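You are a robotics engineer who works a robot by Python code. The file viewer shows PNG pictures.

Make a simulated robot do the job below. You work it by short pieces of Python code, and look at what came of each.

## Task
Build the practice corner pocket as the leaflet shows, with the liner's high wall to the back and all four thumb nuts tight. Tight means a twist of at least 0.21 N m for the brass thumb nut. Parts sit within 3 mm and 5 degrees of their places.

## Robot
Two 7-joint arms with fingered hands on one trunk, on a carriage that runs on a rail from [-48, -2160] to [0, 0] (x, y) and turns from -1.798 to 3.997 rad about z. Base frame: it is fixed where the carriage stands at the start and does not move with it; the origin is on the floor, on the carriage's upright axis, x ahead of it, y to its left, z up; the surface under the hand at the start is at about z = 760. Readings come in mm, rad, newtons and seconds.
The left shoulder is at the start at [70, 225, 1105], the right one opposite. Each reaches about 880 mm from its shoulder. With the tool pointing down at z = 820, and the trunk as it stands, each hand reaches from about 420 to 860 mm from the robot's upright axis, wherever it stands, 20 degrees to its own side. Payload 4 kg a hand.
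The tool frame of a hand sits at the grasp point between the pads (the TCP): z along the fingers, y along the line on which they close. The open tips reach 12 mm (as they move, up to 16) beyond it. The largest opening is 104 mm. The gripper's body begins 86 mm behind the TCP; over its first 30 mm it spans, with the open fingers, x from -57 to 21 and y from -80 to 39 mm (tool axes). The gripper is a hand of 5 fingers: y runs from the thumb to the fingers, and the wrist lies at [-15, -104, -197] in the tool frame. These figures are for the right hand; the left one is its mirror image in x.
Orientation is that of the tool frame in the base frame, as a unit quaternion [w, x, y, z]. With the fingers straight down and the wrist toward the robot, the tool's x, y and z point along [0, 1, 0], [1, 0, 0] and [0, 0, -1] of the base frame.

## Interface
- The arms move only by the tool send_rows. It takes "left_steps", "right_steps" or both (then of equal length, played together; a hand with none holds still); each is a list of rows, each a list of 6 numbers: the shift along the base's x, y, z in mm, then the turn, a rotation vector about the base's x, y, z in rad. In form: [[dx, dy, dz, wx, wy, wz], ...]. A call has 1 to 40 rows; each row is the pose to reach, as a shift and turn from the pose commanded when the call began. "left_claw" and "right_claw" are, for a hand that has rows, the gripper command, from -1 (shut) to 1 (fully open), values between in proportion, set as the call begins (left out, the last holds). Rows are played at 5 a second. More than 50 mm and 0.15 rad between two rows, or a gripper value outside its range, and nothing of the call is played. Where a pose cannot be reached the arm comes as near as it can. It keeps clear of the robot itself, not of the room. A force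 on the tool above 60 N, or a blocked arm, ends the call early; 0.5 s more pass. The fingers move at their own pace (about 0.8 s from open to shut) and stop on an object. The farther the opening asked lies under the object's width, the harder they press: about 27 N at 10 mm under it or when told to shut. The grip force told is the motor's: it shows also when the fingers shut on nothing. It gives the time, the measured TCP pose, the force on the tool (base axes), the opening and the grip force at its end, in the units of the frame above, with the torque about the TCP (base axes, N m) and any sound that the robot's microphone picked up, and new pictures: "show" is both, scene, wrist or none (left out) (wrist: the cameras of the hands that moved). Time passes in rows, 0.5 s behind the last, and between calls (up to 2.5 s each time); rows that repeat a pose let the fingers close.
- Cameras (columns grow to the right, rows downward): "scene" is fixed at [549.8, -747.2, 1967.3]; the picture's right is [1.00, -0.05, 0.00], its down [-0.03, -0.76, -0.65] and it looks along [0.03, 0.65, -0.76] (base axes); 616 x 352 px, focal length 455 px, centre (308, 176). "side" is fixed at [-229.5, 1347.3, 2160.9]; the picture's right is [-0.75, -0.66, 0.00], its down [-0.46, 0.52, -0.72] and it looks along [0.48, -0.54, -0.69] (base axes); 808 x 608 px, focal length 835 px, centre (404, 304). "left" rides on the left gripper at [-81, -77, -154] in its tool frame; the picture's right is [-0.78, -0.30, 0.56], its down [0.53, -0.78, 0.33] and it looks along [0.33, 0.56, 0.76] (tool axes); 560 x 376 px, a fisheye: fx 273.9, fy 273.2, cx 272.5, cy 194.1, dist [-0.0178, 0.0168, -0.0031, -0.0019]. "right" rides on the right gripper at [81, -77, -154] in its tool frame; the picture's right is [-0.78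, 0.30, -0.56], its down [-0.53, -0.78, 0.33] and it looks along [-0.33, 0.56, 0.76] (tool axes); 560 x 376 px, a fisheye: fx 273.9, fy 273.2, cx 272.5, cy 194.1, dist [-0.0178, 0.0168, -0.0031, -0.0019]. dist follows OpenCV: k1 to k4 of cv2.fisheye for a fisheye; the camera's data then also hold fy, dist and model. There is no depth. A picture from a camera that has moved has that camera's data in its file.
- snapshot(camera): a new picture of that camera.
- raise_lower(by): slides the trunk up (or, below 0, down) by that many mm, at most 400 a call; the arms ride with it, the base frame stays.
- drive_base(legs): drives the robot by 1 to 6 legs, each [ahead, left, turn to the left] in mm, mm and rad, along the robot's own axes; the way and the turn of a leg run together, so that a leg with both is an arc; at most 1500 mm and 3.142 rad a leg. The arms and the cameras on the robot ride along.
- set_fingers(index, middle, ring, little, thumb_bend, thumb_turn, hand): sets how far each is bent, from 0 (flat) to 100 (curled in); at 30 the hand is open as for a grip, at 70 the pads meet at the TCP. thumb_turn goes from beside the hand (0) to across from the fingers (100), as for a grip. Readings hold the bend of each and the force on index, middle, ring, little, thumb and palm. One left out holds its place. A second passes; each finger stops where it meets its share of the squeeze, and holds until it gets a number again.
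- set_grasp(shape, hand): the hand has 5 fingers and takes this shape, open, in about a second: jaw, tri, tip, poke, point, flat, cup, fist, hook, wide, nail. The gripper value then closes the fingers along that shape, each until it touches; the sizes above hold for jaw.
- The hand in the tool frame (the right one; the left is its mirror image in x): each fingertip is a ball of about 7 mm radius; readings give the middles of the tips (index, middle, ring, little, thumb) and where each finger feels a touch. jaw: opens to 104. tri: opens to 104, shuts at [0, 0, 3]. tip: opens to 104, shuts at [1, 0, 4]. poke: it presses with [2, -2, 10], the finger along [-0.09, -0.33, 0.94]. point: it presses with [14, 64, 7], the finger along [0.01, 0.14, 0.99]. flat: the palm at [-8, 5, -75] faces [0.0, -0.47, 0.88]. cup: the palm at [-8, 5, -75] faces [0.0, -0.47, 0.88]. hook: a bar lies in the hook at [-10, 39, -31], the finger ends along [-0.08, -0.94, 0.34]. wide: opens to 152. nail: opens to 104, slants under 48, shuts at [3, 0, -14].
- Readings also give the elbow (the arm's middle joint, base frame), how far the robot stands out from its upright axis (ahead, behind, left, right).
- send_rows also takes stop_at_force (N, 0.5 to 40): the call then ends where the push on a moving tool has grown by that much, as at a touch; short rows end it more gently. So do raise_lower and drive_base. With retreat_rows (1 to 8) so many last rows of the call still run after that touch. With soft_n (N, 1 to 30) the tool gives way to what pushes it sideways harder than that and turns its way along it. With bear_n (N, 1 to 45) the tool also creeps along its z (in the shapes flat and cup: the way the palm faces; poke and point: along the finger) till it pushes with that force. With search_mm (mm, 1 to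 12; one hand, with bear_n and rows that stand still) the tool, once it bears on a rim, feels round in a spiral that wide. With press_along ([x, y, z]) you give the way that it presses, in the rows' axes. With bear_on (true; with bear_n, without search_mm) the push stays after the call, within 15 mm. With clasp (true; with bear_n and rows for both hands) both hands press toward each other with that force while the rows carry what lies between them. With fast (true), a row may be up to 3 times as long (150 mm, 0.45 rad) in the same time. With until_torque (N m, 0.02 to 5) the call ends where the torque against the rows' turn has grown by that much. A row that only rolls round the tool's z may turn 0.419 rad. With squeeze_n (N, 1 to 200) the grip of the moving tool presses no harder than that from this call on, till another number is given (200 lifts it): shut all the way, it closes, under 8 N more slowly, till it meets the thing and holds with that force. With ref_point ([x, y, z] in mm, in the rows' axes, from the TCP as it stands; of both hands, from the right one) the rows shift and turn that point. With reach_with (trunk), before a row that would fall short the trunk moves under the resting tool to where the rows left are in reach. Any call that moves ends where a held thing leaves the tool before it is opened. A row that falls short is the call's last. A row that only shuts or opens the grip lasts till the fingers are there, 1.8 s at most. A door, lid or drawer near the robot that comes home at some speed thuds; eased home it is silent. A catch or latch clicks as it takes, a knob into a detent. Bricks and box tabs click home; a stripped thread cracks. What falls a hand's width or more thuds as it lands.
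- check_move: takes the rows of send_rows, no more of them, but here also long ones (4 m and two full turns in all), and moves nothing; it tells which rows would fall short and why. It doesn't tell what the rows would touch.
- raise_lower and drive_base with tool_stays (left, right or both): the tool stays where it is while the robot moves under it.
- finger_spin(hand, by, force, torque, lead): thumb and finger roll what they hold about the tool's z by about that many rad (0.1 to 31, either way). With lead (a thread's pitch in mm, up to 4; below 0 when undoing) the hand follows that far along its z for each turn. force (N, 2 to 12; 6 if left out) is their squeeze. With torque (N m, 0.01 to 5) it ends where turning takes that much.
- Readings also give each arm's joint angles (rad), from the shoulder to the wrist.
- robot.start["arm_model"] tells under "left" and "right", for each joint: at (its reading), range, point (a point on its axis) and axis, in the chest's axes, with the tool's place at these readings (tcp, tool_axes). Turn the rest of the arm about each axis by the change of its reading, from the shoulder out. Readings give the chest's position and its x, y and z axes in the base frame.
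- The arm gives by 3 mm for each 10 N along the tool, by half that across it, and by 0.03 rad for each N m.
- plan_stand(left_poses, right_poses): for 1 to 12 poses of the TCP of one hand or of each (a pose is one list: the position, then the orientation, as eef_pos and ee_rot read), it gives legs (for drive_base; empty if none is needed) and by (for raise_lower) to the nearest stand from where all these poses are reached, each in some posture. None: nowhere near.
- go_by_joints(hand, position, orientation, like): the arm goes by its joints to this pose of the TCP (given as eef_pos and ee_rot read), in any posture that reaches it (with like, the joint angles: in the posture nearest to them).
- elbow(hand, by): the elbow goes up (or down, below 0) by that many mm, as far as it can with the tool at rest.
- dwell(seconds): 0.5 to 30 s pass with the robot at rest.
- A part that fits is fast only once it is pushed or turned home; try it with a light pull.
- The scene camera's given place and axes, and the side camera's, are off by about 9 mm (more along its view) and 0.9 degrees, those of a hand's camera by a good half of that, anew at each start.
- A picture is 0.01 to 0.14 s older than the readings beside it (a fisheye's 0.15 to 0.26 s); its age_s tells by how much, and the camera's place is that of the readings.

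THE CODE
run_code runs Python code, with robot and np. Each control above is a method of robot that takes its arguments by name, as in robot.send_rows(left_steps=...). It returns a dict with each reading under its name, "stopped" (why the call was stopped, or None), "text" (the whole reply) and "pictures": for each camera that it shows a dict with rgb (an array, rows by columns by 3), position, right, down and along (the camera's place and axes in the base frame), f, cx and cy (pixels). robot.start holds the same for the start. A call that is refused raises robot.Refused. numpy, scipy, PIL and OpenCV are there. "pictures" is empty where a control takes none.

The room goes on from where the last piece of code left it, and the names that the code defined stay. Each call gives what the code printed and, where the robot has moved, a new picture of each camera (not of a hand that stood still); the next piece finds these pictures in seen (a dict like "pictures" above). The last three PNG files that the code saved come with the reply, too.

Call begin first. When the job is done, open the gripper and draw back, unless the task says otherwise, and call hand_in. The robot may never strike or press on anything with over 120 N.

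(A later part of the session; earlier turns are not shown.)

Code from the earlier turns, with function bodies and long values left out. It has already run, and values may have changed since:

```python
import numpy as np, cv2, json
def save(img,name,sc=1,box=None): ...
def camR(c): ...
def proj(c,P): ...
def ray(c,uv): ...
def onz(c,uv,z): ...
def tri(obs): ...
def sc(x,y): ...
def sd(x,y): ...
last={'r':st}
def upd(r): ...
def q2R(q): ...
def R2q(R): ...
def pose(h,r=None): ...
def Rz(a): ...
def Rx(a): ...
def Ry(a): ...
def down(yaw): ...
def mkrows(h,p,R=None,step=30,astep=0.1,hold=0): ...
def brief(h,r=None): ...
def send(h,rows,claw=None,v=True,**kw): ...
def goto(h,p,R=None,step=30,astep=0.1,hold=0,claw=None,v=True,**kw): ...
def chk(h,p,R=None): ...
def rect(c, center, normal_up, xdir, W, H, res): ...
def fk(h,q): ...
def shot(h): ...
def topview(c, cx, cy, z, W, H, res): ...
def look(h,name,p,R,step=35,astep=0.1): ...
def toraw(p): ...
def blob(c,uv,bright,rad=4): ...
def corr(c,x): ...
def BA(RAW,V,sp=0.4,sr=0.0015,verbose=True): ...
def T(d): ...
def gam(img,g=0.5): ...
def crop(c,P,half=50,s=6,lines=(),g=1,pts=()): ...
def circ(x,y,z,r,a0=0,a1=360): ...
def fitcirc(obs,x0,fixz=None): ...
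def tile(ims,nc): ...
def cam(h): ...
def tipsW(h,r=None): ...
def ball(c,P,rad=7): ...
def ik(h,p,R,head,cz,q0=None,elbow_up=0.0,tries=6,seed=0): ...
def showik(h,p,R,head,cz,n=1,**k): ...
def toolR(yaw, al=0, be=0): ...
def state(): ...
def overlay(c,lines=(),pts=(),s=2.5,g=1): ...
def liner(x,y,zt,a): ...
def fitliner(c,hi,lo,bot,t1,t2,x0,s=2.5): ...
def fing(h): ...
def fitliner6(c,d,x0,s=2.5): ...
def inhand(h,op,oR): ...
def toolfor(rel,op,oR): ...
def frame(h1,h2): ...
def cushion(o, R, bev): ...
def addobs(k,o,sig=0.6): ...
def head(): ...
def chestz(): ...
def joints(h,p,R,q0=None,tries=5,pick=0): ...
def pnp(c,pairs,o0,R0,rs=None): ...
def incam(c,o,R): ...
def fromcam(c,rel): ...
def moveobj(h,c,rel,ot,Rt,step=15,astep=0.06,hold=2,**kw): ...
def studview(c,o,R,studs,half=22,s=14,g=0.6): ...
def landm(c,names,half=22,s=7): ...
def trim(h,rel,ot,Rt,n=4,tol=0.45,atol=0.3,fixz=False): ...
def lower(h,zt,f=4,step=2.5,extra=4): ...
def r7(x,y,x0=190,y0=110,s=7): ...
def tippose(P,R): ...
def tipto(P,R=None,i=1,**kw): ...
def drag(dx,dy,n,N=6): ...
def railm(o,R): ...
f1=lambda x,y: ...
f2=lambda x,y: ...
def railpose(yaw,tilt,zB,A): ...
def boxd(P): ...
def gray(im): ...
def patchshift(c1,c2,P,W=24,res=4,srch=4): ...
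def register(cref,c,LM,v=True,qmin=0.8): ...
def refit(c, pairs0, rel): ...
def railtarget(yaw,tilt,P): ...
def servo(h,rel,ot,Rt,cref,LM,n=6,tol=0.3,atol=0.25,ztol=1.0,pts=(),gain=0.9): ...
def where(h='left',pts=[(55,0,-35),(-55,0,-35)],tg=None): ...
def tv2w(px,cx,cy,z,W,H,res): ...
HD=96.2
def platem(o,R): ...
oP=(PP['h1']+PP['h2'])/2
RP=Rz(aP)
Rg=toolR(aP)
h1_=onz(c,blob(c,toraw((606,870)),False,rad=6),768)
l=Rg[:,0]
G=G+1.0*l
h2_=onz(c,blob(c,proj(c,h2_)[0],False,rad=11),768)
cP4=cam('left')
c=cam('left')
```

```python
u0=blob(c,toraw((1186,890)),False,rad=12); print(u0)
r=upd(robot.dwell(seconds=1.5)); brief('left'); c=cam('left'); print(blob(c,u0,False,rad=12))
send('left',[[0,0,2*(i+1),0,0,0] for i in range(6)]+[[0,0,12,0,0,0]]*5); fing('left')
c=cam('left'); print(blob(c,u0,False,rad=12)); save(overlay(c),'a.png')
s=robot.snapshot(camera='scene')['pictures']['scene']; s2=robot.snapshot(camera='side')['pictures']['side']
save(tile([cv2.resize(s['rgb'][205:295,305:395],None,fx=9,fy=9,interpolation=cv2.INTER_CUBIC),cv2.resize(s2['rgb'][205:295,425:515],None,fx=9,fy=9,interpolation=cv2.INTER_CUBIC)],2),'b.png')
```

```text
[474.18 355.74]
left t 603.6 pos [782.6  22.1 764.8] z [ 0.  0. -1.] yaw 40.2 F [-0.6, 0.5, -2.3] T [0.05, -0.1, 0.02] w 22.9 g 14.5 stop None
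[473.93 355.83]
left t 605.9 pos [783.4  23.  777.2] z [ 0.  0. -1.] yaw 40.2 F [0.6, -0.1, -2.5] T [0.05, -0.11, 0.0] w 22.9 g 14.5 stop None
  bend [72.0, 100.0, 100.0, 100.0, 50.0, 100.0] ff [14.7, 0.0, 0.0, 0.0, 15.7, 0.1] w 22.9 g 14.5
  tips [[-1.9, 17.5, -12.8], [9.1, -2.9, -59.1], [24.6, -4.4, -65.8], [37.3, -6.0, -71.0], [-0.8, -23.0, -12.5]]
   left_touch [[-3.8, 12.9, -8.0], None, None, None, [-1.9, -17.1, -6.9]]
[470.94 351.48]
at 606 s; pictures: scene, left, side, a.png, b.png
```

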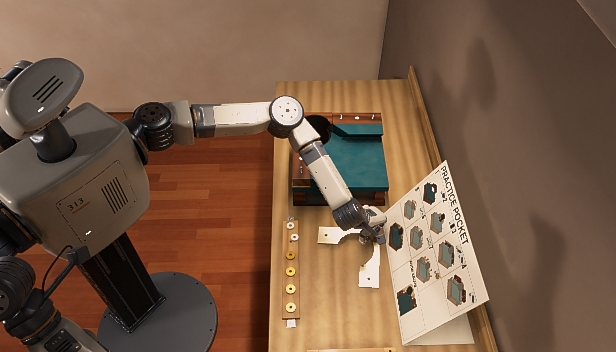

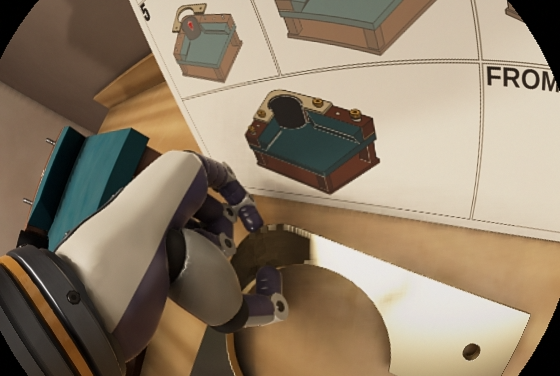

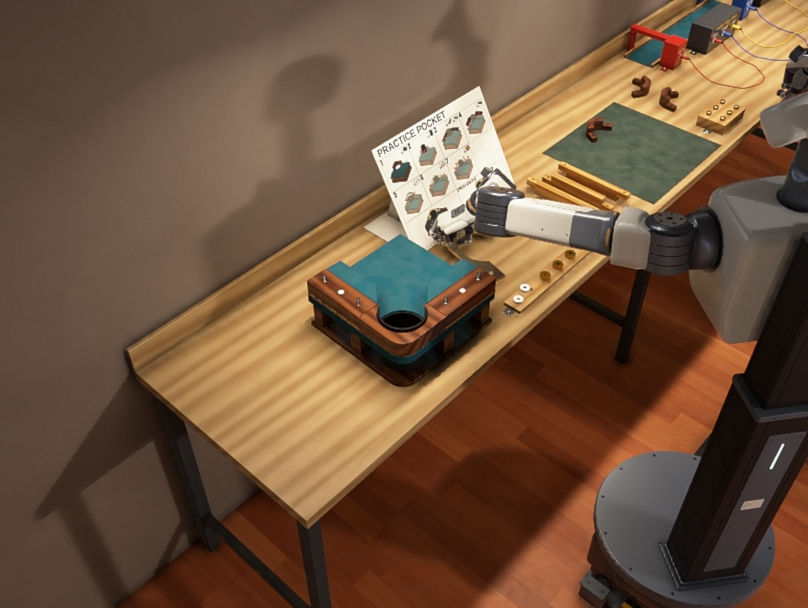

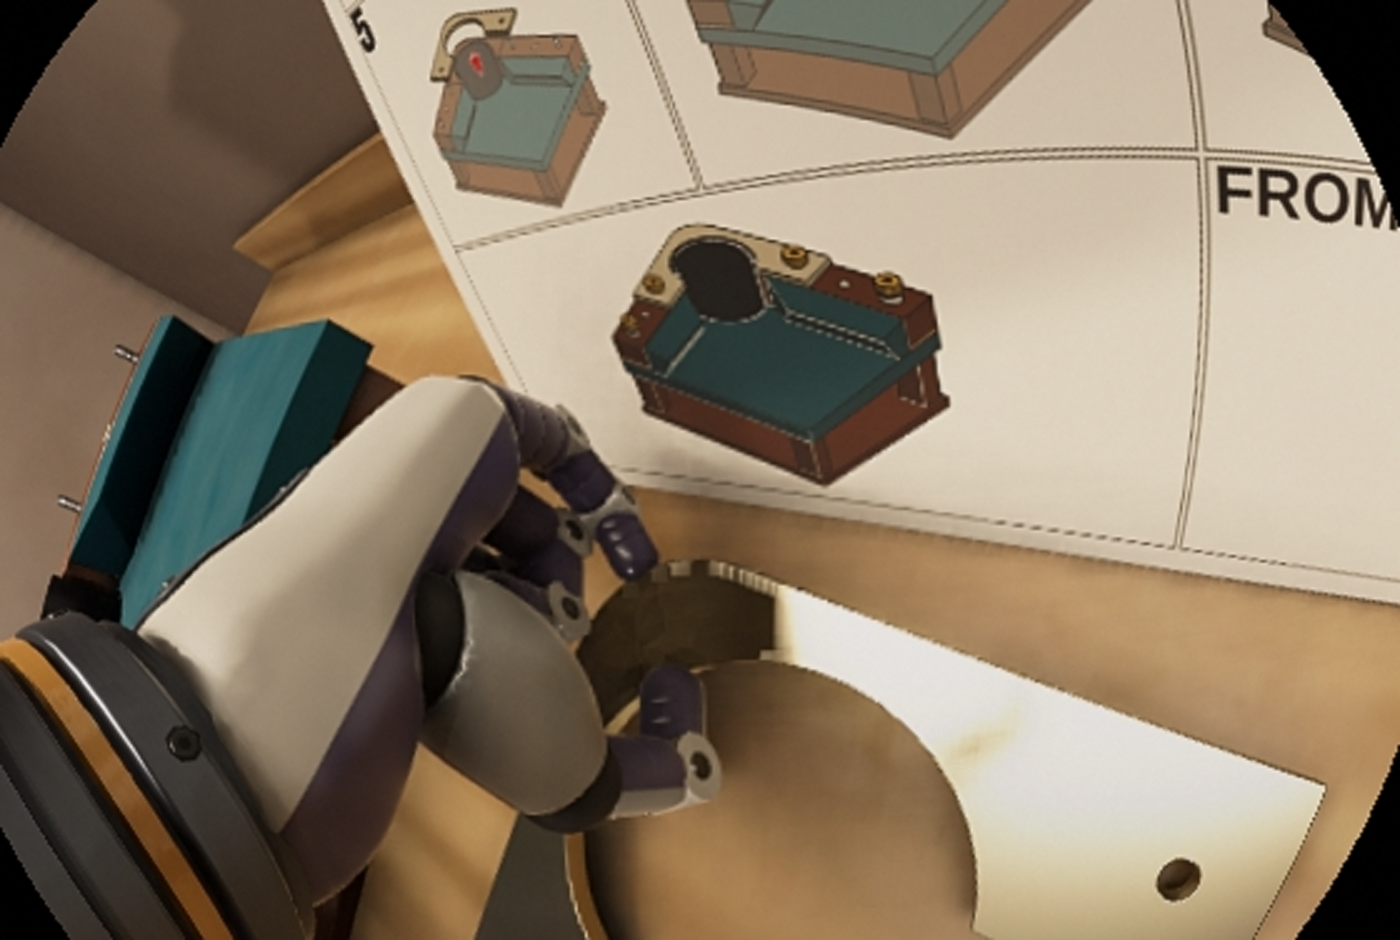

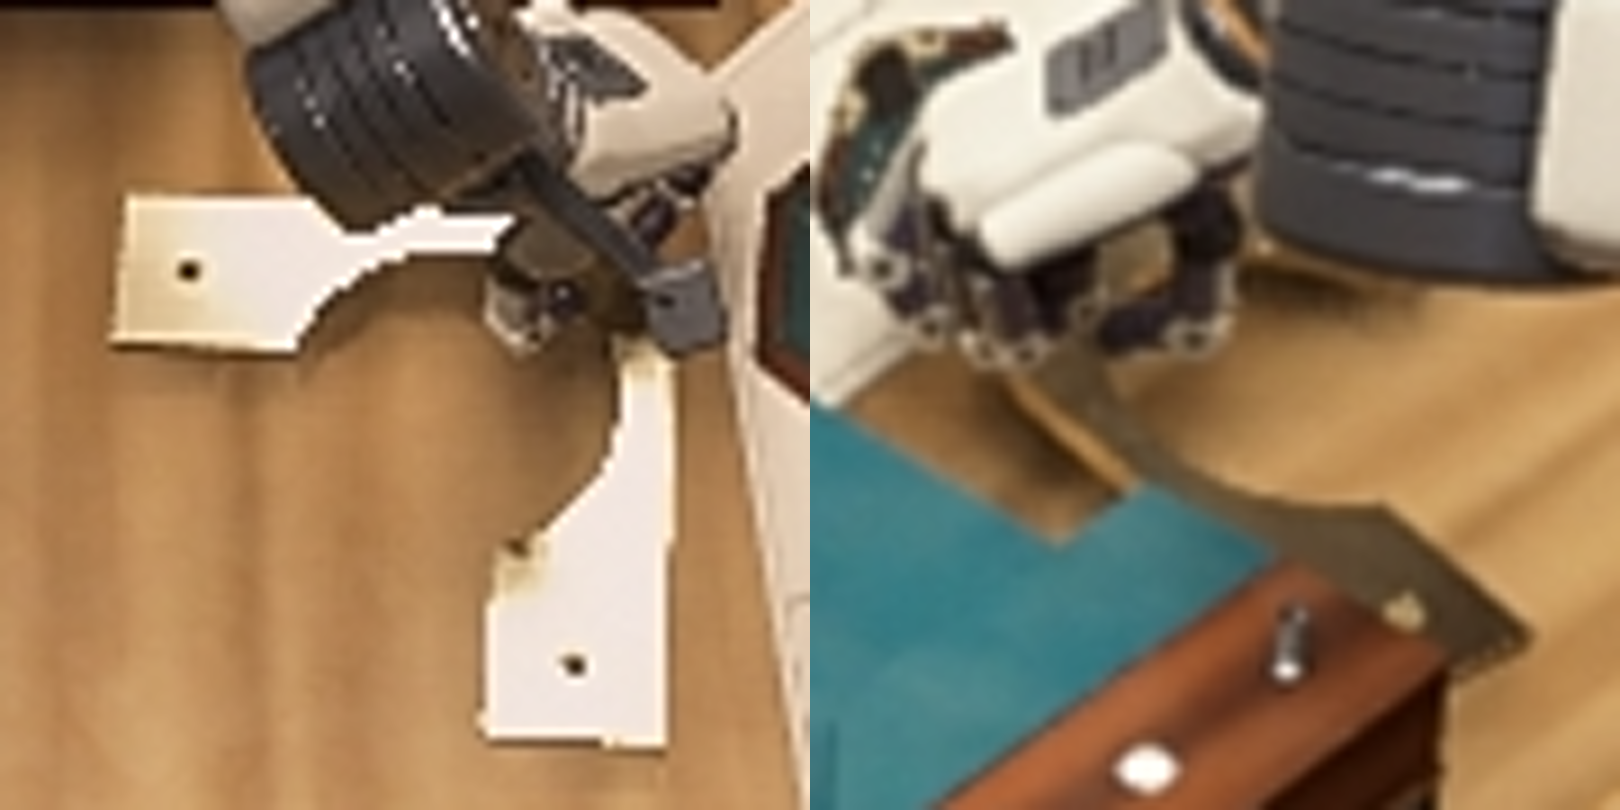

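```python
send('left',[[0,0,-2*(i+1),0,0,0] for i in range(14)],stop_at_force=5); fing('left')
send('left',[[0,0,0,0,0,0]]*4,claw=-0.25)
send('left',[[0,0,0,0,0,0]]*5,bear_n=8); fing('left')
send('left',[[0,0,0,0,0,0]]*5,claw=-1,squeeze_n=8); fing('left')
send('left',[[0,0,0,0,0,0]]*5,squeeze_n=200); fing('left')
c=cam('left'); u0=blob(c,toraw((1190,885)),False,rad=13); print(u0); save(overlay(c),'a.png')
```

```text
left t 609.2 pos [782.   21.7 756.1] z [-0. -0. -1.] yaw 40.3 F [0.9, -0.2, -0.7] T [-0.03, 0.08, 0.05] w 22.9 g 13.8 stop stopped in row 14 (left hand): the force on the tool changed by as much as was asked; the commanded pose now lies on the row's line, as far along as the tool got
  bend [71.0, 100.0, 100.0, 100.0, 50.0, 100.0] ff [14.4, 0.0, 0.0, 0.1, 15.4, 0.0] w 22.9 g 13.8
  tips [[-1.7, 19.6, -12.4], [9.1, -2.9, -59.1], [24.6, -4.4, -65.8], [37.3, -6.0, -71.0], [-1.1, -20.7, -15.5]]
   left_touch [[-3.9, 14.6, -9.5], None, None, None, [-1.9, -15.9, -8.3]]
left t 611.0 pos [782.   21.7 756. ] z [ 0. -0. -1.] yaw 40.0 F [-0.1, 0.1, 0.2] T [0.02, -0.01, 0.0] w 40.3 g 0.0 stop None
left t 612.3 pos [782.3  21.8 752.7] z [ 0.01  0.   -1.  ] yaw 40.3 F [-0.4, 0.7, 9.7] T [0.03, -0.07, 0.03] w 40.8 g 0.1 stop None
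  bend [65.0, 93.0, 95.0, 96.0, 43.0, 100.0] ff [6.1, 0.0, 0.0, 0.0, 3.1, 0.0] w 40.8 g 0.1
  tips [[-0.7, 26.6, -14.1], [9.1, -4.2, -46.8], [25.2, -7.0, -55.8], [36.1, -7.3, -62.7], [-1.4, -28.6, -15.3]]
   left_touch [[-4.7, 22.9, -6.7], None, None, None, [2.0, -27.6, -6.9]]
left t 613.9 pos [782.7  21.2 752.4] z [ 0. -0. -1.] yaw 40.2 F [0.1, 0.1, 8.1] T [-0.07, -0.04, -0.03] w 27.2 g 8.1 stop None
  bend [71.0, 96.0, 98.0, 99.0, 50.0, 100.0] ff [11.2, 0.0, 0.1, 0.0, 10.3, 0.1] w 27.2 g 8.1
  tips [[-1.8, 19.8, -13.7], [9.1, -3.9, -52.5], [25.2, -6.9, -60.7], [35.9, -9.0, -65.7], [-1.7, -21.4, -14.9]]
   left_touch [[-5.3, 16.0, -11.0], None, None, None, [-4.3, -18.1, -9.6]]
left t 615.4 pos [782.5  18.8 752.8] z [ 0. -0. -1.] yaw 39.8 F [1.1, -2.9, 9.0] T [0.0, 0.0, -0.08] w 24.5 g 26.7 stop None
  bend [72.0, 100.0, 100.0, 100.0, 50.0, 100.0] ff [27.4, 0.1, 0.0, 0.0, 29.3, 0.1] w 24.5 g 26.7
  tips [[-7.7, 18.6, -14.2], [8.5, -3.1, -58.0], [25.0, -5.0, -66.6], [36.9, -5.1, -70.5], [0.4, -21.3, -15.1]]
   left_touch [[-9.7, 15.1, -7.5], None, None, None, [-1.2, -15.6, -9.0]]
[473.84 372.95]
at 615 s; pictures: scene, left, side, a.png
```

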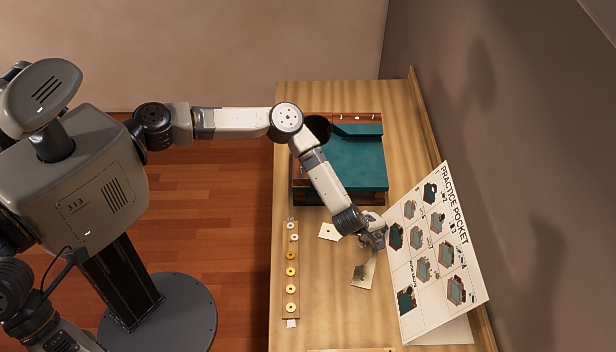

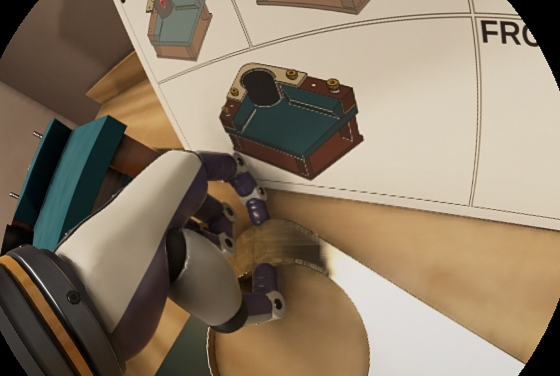

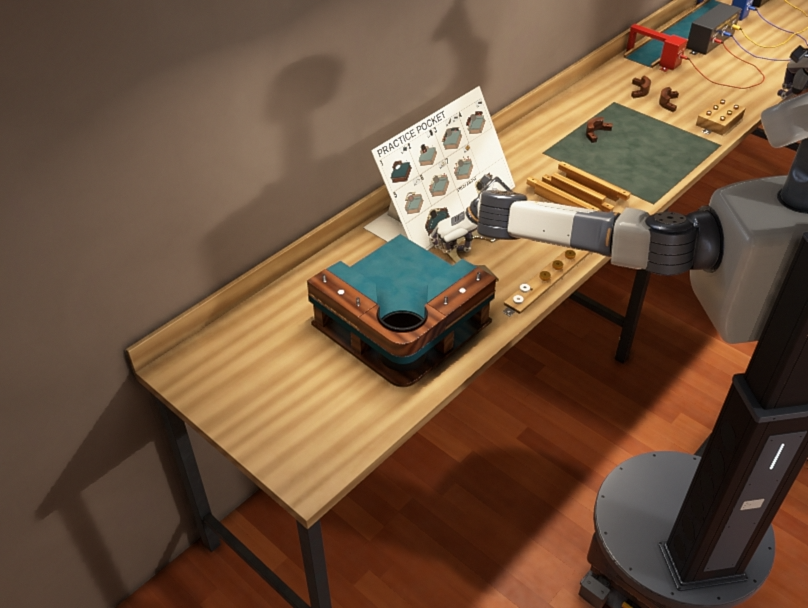

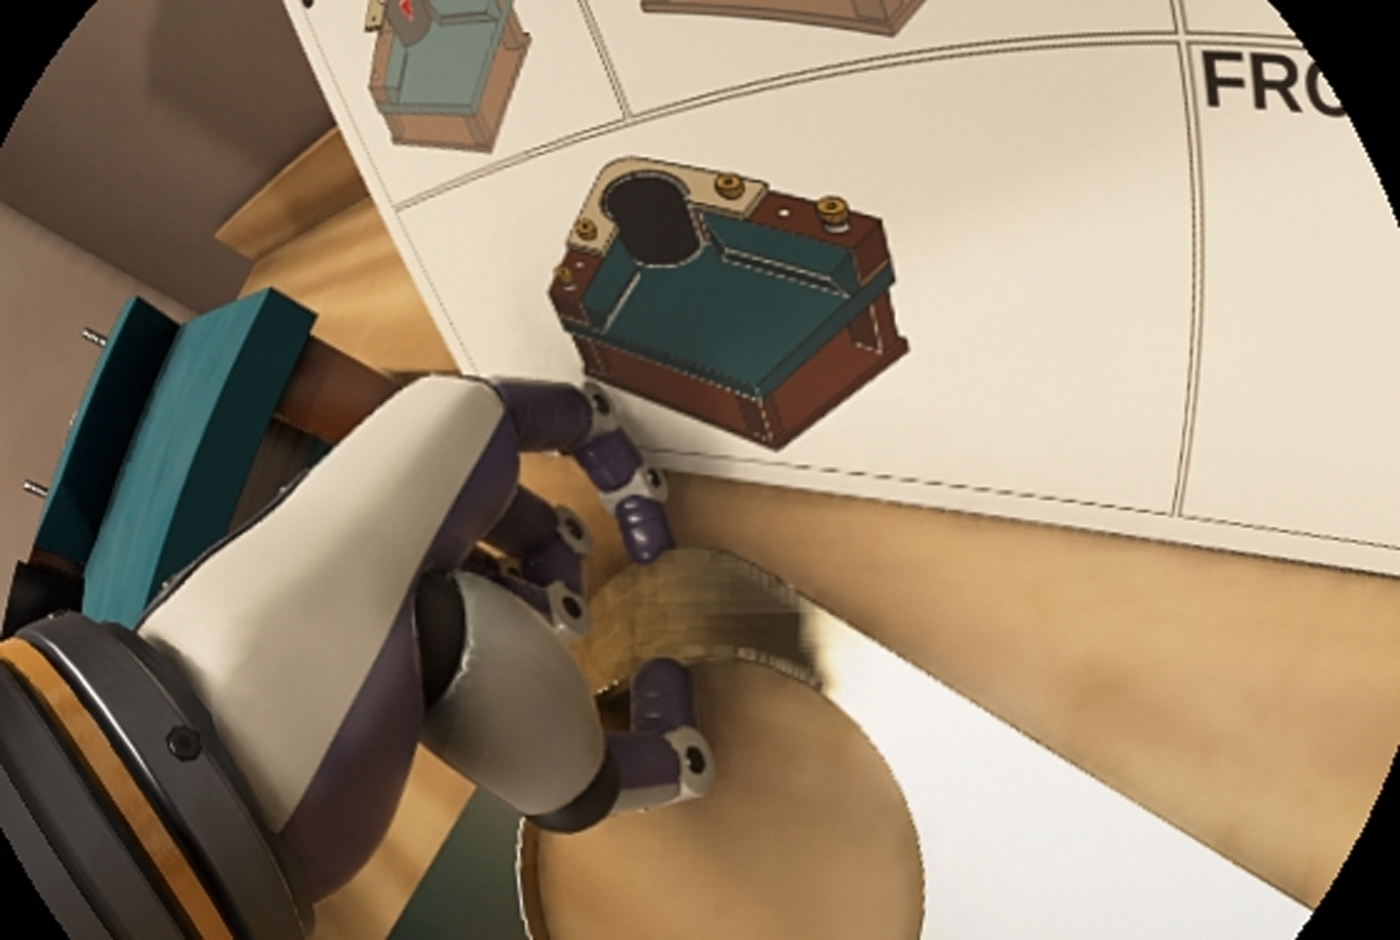

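```python
send('left',[[0,0,2,0,0,0]]*3,squeeze_n=6)
send('left',[[0,0,0.5,0,0,0]]*4,claw=-0.2)
send('left',[[0,0,8,0,0,0],[0,0,20,0,0,0],[-5,-5,45,0,0,0],[-15,-15,80,0,0,0]])
goto('left',[700,10,880],toolR(20),hold=3); upd(robot.dwell(seconds=0.5)); cP5=cam('left')
goto('left',[560,40,860],toolR(0),hold=3); upd(robot.dwell(seconds=0.5)); cN1=cam('left'); state()
save(overlay(cN1),'a.png'); save(topview(cP5,690,-50,767,300,260,4),'b.png')
```

```text
left t 616.5 pos [780.1  21.5 752.9] z [ 0. -0. -1.] yaw 39.9 F [-1.6, 0.1, 5.9] T [-0.02, 0.04, -0.01] w 23.0 g 6.8 stop None
left t 619.3 pos [782.   21.2 752. ] z [ 0. -0. -1.] yaw 40.1 F [-0.4, -0.1, 5.0] T [-0.02, 0.03, 0.02] w 40.2 g 0.2 stop None
left t 620.6 pos [766.    7.8 830.5] z [ 0.01  0.   -1.  ] yaw 40.1 F [0.4, 0.7, 0.9] T [0.0, 0.02, 0.03] w 42.5 g 0.0 stop None
left t 622.3 pos [700.4   9.1 881.9] z [ 0.   -0.01 -1.  ] yaw 20.1 F [-0.5, -0.3, -0.4] T [0.01, 0.02, -0.02] w 42.6 g 0.1 stop None
left t 624.4 pos [560.9  40.5 857.6] z [ 0.    0.01 -1.  ] yaw 0.0 F [-0.4, -0.4, -0.5] T [0.02, 0.01, 0.03] w 42.6 g 0.1 stop None
base [-2.1, 0.7, -0.703] deg -40.3 chest [0.3, -1.0, 1170.7] stop None
   left [561.0, 40.4, 857.8] q [1.405, 1.494, -1.859, 2.351, 0.567, -1.354, 1.787] elb [448.2, 357.6, 1159.4]
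   right [221.8, -482.1, 1185.1] q [2.337, 1.025, -1.763, 2.068, -1.557, 1.466, -2.114] elb [-165.8, -522.2, 1300.6]
at 625 s; pictures: scene, left, side, a.png, b.png
```

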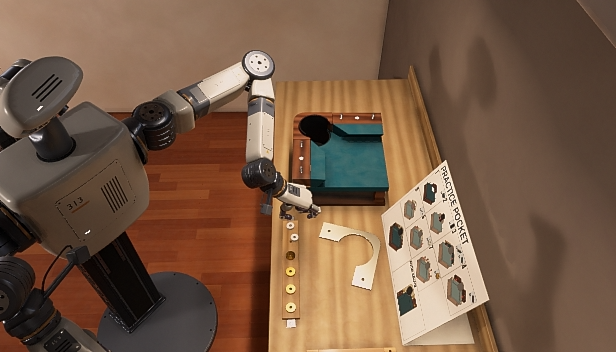

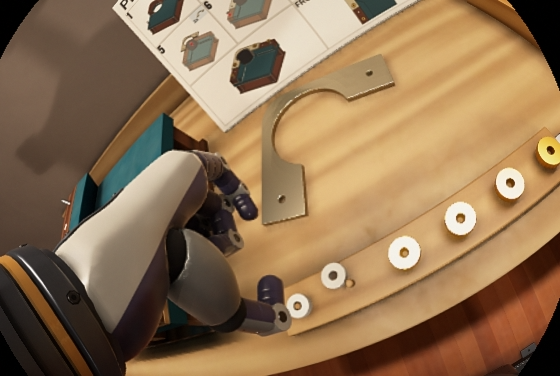

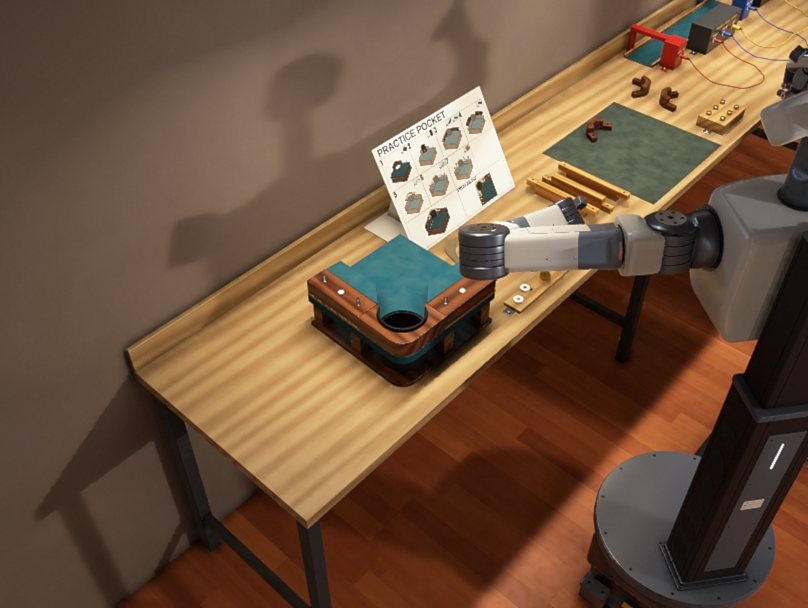

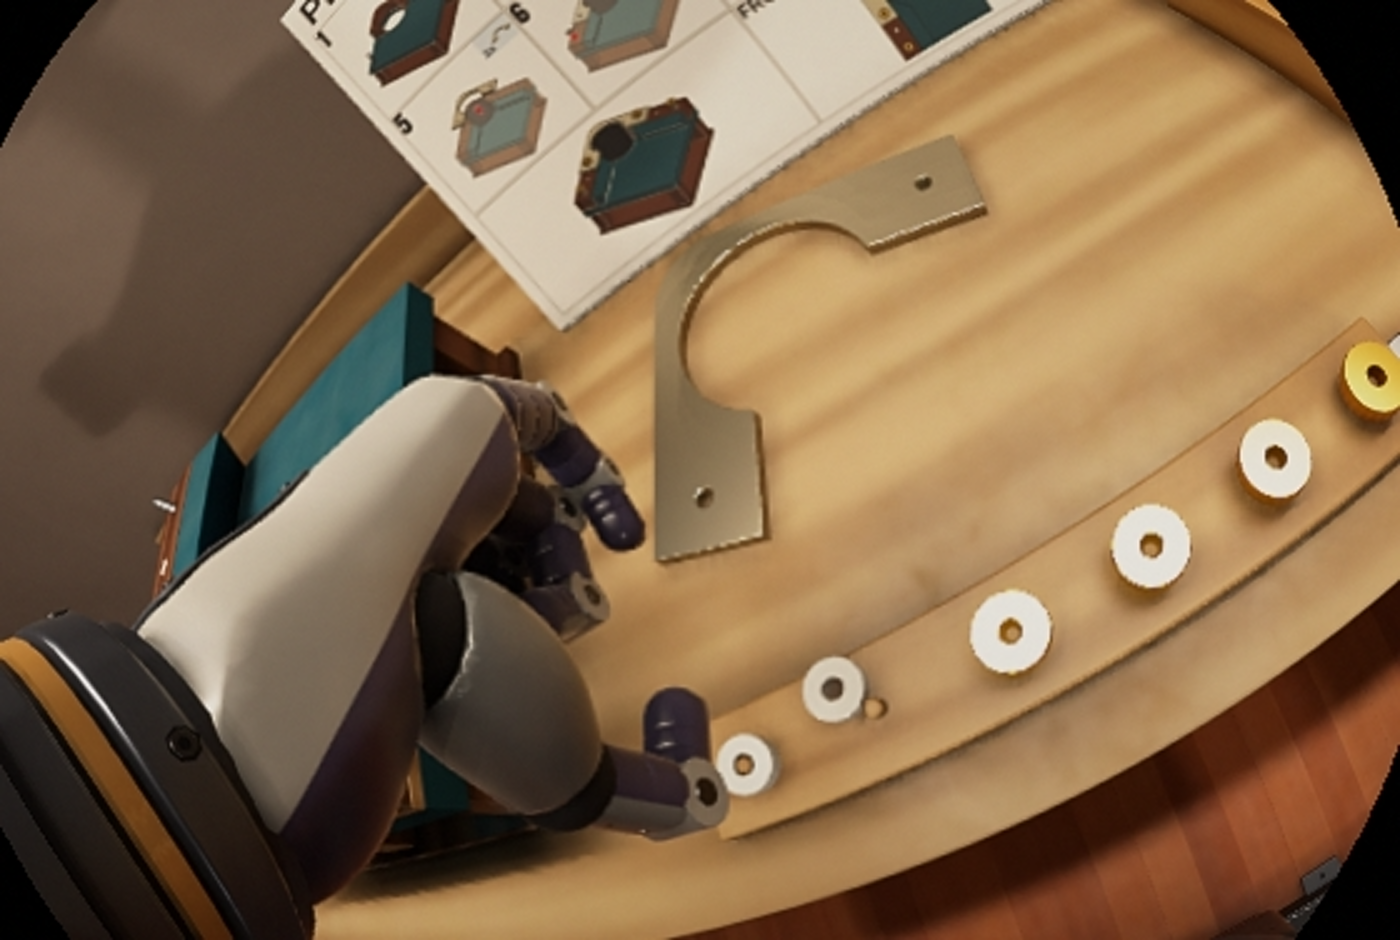

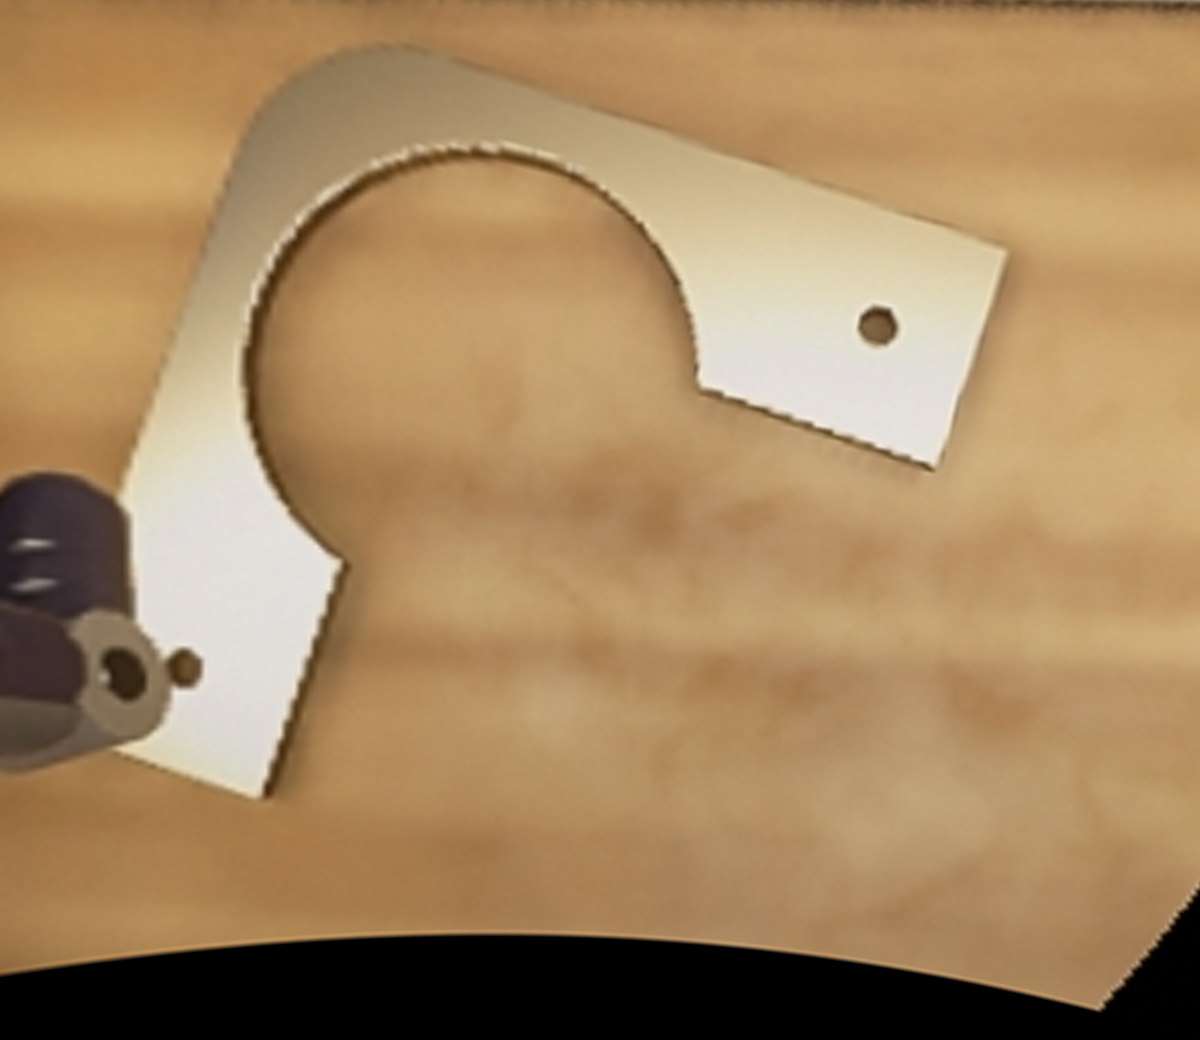

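```python
goto('left',[620,-120,900],toolR(0))
upd(robot.set_grasp(shape='flat',hand='left')); upd(robot.set_fingers(index=0,middle=2,ring=0,little=0,hand='left')); upd(robot.dwell(seconds=0.5)); fing('left')
def mutest(be,P=np.array([720,-200,767.]),yaw=0):
    R=toolR(yaw,0,be); tipto(P+[0,0,40],R,v=False); tipto(P+[0,0,8],R,hold=1,v=False)
    send('left',[[0,0,-1.5*(i+1),0,0,0] for i in range(12)],stop_at_force=3,v=False)
    send('left',[[0,0,0,0,0,0]]*6,bear_n=6,press_along=[0,0,-1],v=False)
    for k in range(3):
        r=send('left',[[-1.2*(i+1),0,0,0,0,0] for i in range(5)],bear_n=6,press_along=[0,0,-1],v=False)
        F=np.array(r['left_force']); print(be,np.round(tipsW('left')[1],1),F,'mu %.2f'%(np.hypot(*F[:2])/F[2]),r['left_finger forces'][:3],np.round(np.array(r['left_touch'][1])-r['left_fingertips'][1],1) if r['left_touch'][1] else None)
    send('left',[[0,0,5,0,0,0],[0,0,20,0,0,0],[0,0,40,0,0,0]],v=False)
mutest(5); mutest(-15); state()
```

```text
left t 626.8 pos [ 621.4 -120.4  901.3] z [-0.  0. -1.] yaw -0.1 F [0.2, -0.4, -0.8] T [-0.04, 0.0, 0.01] w 42.6 g 0.0 stop None
  bend [3.0, 2.0, 0.0, 0.0, 32.0, 0.0] ff [0.1, 0.0, 0.0, 0.0, 0.0, 0.0] w 39.2 g 0.0
  tips [[-10.6, 90.9, -18.7], [10.8, 102.9, -16.5], [33.1, 97.4, -23.7], [54.0, 76.5, -36.3], [-41.5, 57.3, -47.6]]
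5 [ 721.7 -200.   765.2] [ 0.7 -0.1  3.3] mu 0.21 [0.2, 2.7, 0.0] [-0.8 -0.7  4.7]
5 [ 717.5 -200.4  765.3] [ 1.9 -0.9  4.5] mu 0.47 [1.7, 2.2, 1.1] [-0.2 -1.6  5.7]
5 [ 711.4 -199.2  765.9] [1.1 0.5 5.8] mu 0.21 [1.6, 2.4, 1.3] [-0.8  0.5  3.7]
-15 [ 720.5 -199.   765.1] [ 0.1 -0.4  3.9] mu 0.11 [1.3, 2.6, 0.3] [-0.7  1.2  4.8]
-15 [ 714.6 -197.9  764.7] [ 2.1 -0.8  4.4] mu 0.51 [2.2, 2.9, 0.1] [-0.8  1.1  4.6]
-15 [ 710.5 -198.8  764.8] [2.  0.6 4.5] mu 0.46 [2.2, 2.3, 0.7] [-0.2  1.2  5.3]
base [-2.1, 0.7, -0.703] deg -40.3 chest [-0.4, 0.0, 1166.6] stop None
   left [594.5, -210.0, 802.2] q [1.361, 0.707, -1.707, 1.583, 1.0, -1.333, 1.714] elb [535.1, 114.7, 1108.3]
   right [222.2, -482.8, 1184.8] q [2.34, 1.021, -1.756, 2.058, -1.55, 1.473, -2.119] elb [-161.4, -521.7, 1296.2]
at 655 s; pictures: scene, left, side
```

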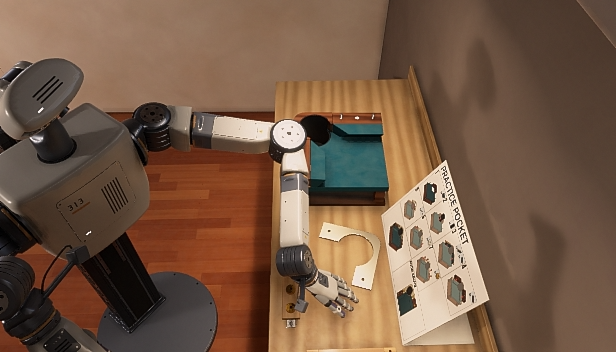

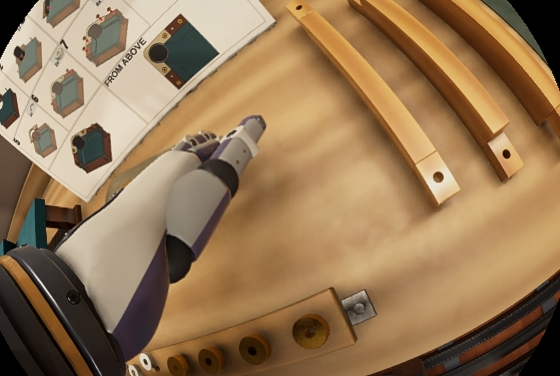

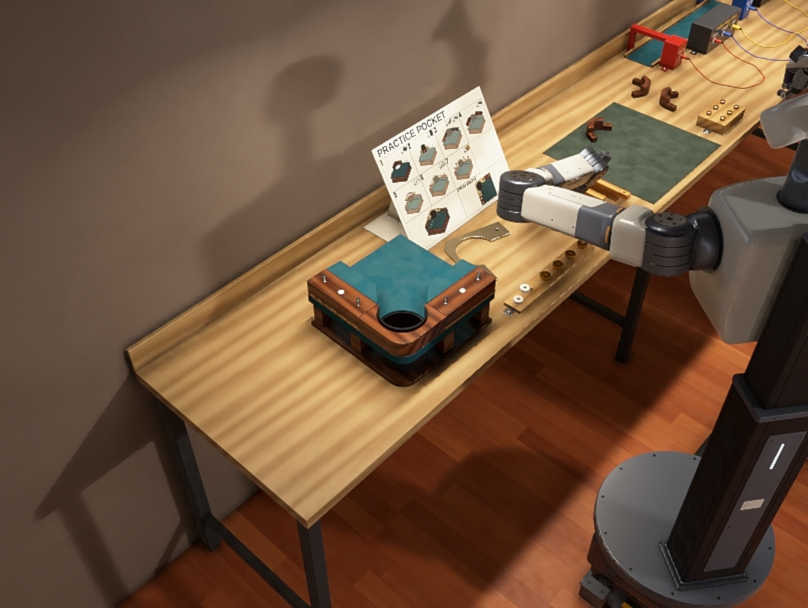

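```python
goto('left',[600,-160,900],toolR(0))
upd(robot.set_grasp(shape='tri',hand='left'))
h1=tv2w((184,668),690,-50,767,300,260,4); h2=tv2w((878,326),690,-50,767,300,260,4); print(h1,h2,np.linalg.norm(h1-h2))
oP=(h1+h2)/2; d=h1-h2; aP=np.degrees(np.arctan2(d[1],d[0]))-90; RP=Rz(aP); print(oP,aP)
L=platem(np.zeros(3),np.eye(3))[0]; x,y=L[:,0],L[:,1]; cr=x[:-1]*y[1:]-x[1:]*y[:-1]; A_=cr.sum()/2; print('area',A_,'centroid',((x[:-1]+x[1:])*cr).sum()/6/A_,'circle centre',HD-45*2**.5)
Gc=oP+RP@[32.5,0,0]; print(Gc)
for hd in(-40,-55):
    showik('left',[Gc[0],Gc[1],772],toolR(aP-90),hd,1170,n=2,tries=3,q0=last['r']['left_joint angles'])
    showik('left',[626.5,389.5,918],toolR(42),hd,1170,n=2,tries=3,q0=last['r']['left_joint angles'])
chk('left',[Gc[0],Gc[1],830],toolR(aP-90));
```

```text
left t 656.2 pos [ 600.5 -159.7  901. ] z [ 0. -0. -1.] yaw 0.0 F [0.7, -0.1, 1.2] T [0.0, 0.0, -0.02] w 39.2 g 0.0 stop None
[653.  54. 767.] [ 738.5 -119.5  767. ] 193.42311133884698
[695.75 -32.75 767.  ] 26.233865388662593
area -11926.745929317058 centroid 33.685484511249356 circle centre 32.56038969321072
[724.9  -18.38 767.  ]
err 0.0 margin 1.14 [ 0.97  1.22 -1.37  1.38  1.72 -0.56 -0.44] elbow [ 487.  293. 1096.] wrist [692.  82. 969.]
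err 0.0 margin 1.00 [ 0.33  0.91 -0.24  1.38  1.22 -1.01 -0.5 ] elbow [435. 274. 974.] wrist [692.  82. 969.]
err 0.0 margin 0.41 [ 1.08  2.15 -1.53  1.96  0.96 -1.01  1.59] elbow [ 274.  449. 1251.] wrist [ 539.  331. 1115.]
err 0.0 margin 0.41 [ 0.92  2.16 -1.46  1.96  0.98 -0.94  1.65] elbow [ 284.  440. 1276.] wrist [ 539.  331. 1115.]
err 0.0 margin 0.68 [ 0.52  1.6  -1.18  1.51  2.18 -0.32 -0.72] elbow [ 510.  258. 1166.] wrist [692.  82. 969.]
err 0.0 margin 0.68 [ 0.51  1.6  -1.18  1.51  2.18 -0.32 -0.72] elbow [ 510.  258. 1166.] wrist [692.  82. 969.]
err 0.0 margin 0.23 [-0.47  2.34 -1.58  1.92  2.24  0.4   1.24] elbow [ 494.  138. 1367.] wrist [ 539.  331. 1115.]
err 0.0 margin 0.16 [ 0.53  2.41 -1.74  1.92  0.91 -0.41  2.01] elbow [ 351.  313. 1375.] wrist [ 539.  331. 1115.]
every row is in reach
left fingertips at the last pose, as now bent (base frame): [[743.0, -79.0, 828.0], [760.0, -72.0, 825.0], [743.0, -2.0, 881.0], [753.0, 5.0, 885.0], [693.0, 27.0, 825.0]]
at 657 s; pictures: scene, left, side
```

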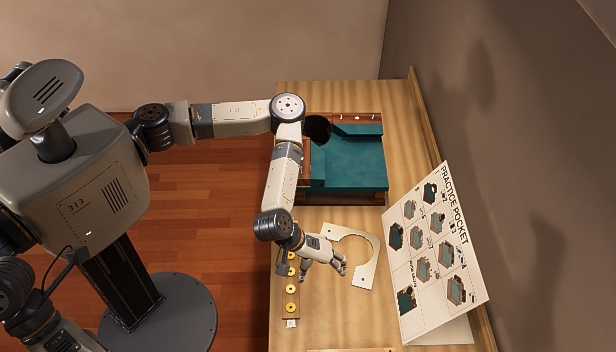

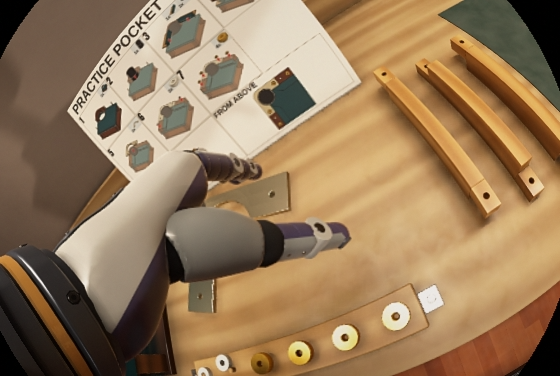

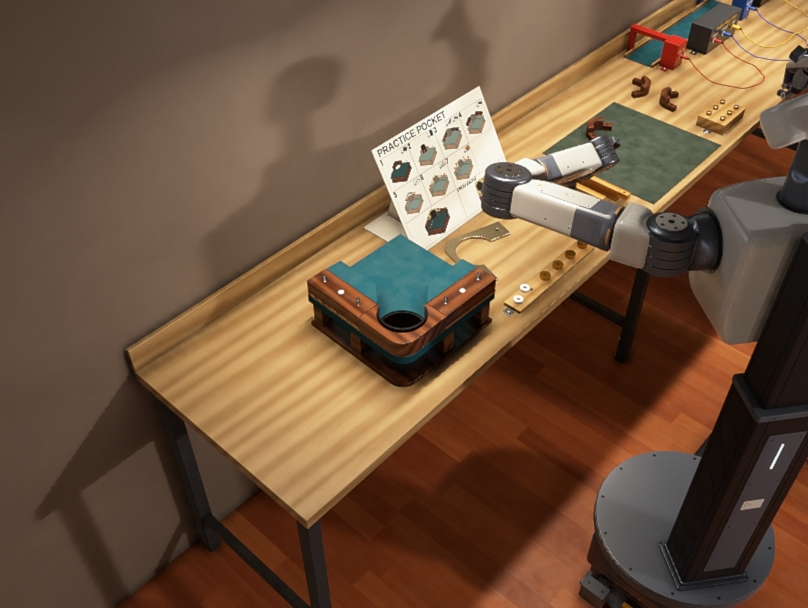

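```python
Rg=toolR(aP-90)
goto('left',[690,-40,880],toolR(aP-60),claw=0.35); goto('left',[Gc[0],Gc[1],830],Rg); goto('left',[Gc[0],Gc[1],790],Rg,step=15,hold=3); fing('left')
c=cam('left'); save(overlay(c,platem(oP,RP),[p-[0,0,p[2]-767] for p in tipsW('left')[[0,1,4]]]),'a.png')
for y in(HD,-HD):
    P=oP+RP@[0,y,0]; print(P,onz(c,blob(c,proj(c,P)[0],False,rad=8),767))
```

```text
left t 659.0 pos [689.  -40.8 879.4] z [ 0.  0. -1.] yaw -33.9 F [-0.1, 0.1, 0.2] T [0.01, -0.01, -0.02] w 71.0 g 0.1 stop None
left t 660.6 pos [724.2 -19.5 830.1] z [-0.  0. -1.] yaw -63.8 F [0.0, 0.0, 0.5] T [0.0, -0.01, 0.01] w 69.7 g 0.1 stop None
left t 661.9 pos [724.7 -18.1 790. ] z [-0.  0. -1.] yaw -63.7 F [0.3, 0.7, -0.3] T [0.02, 0.02, -0.03] w 69.7 g 0.1 stop None
  bend [43.0, 43.0, 95.0, 96.0, 44.0, 99.0] ff [0.0, 0.0, 0.1, 0.0, 0.1, 0.1] w 69.7 g 0.1
  tips [[-8.7, 41.8, 3.8], [9.0, 41.6, 4.1], [25.1, -7.5, -55.4], [37.1, -8.1, -61.4], [0.0, -42.6, 2.8]]
[653.23  53.54 767.  ] [654.86  53.91 767.  ]
[ 738.27 -119.04  767.  ] [ 738.88 -118.84  767.  ]
at 662 s; pictures: scene, left, side, a.png
```

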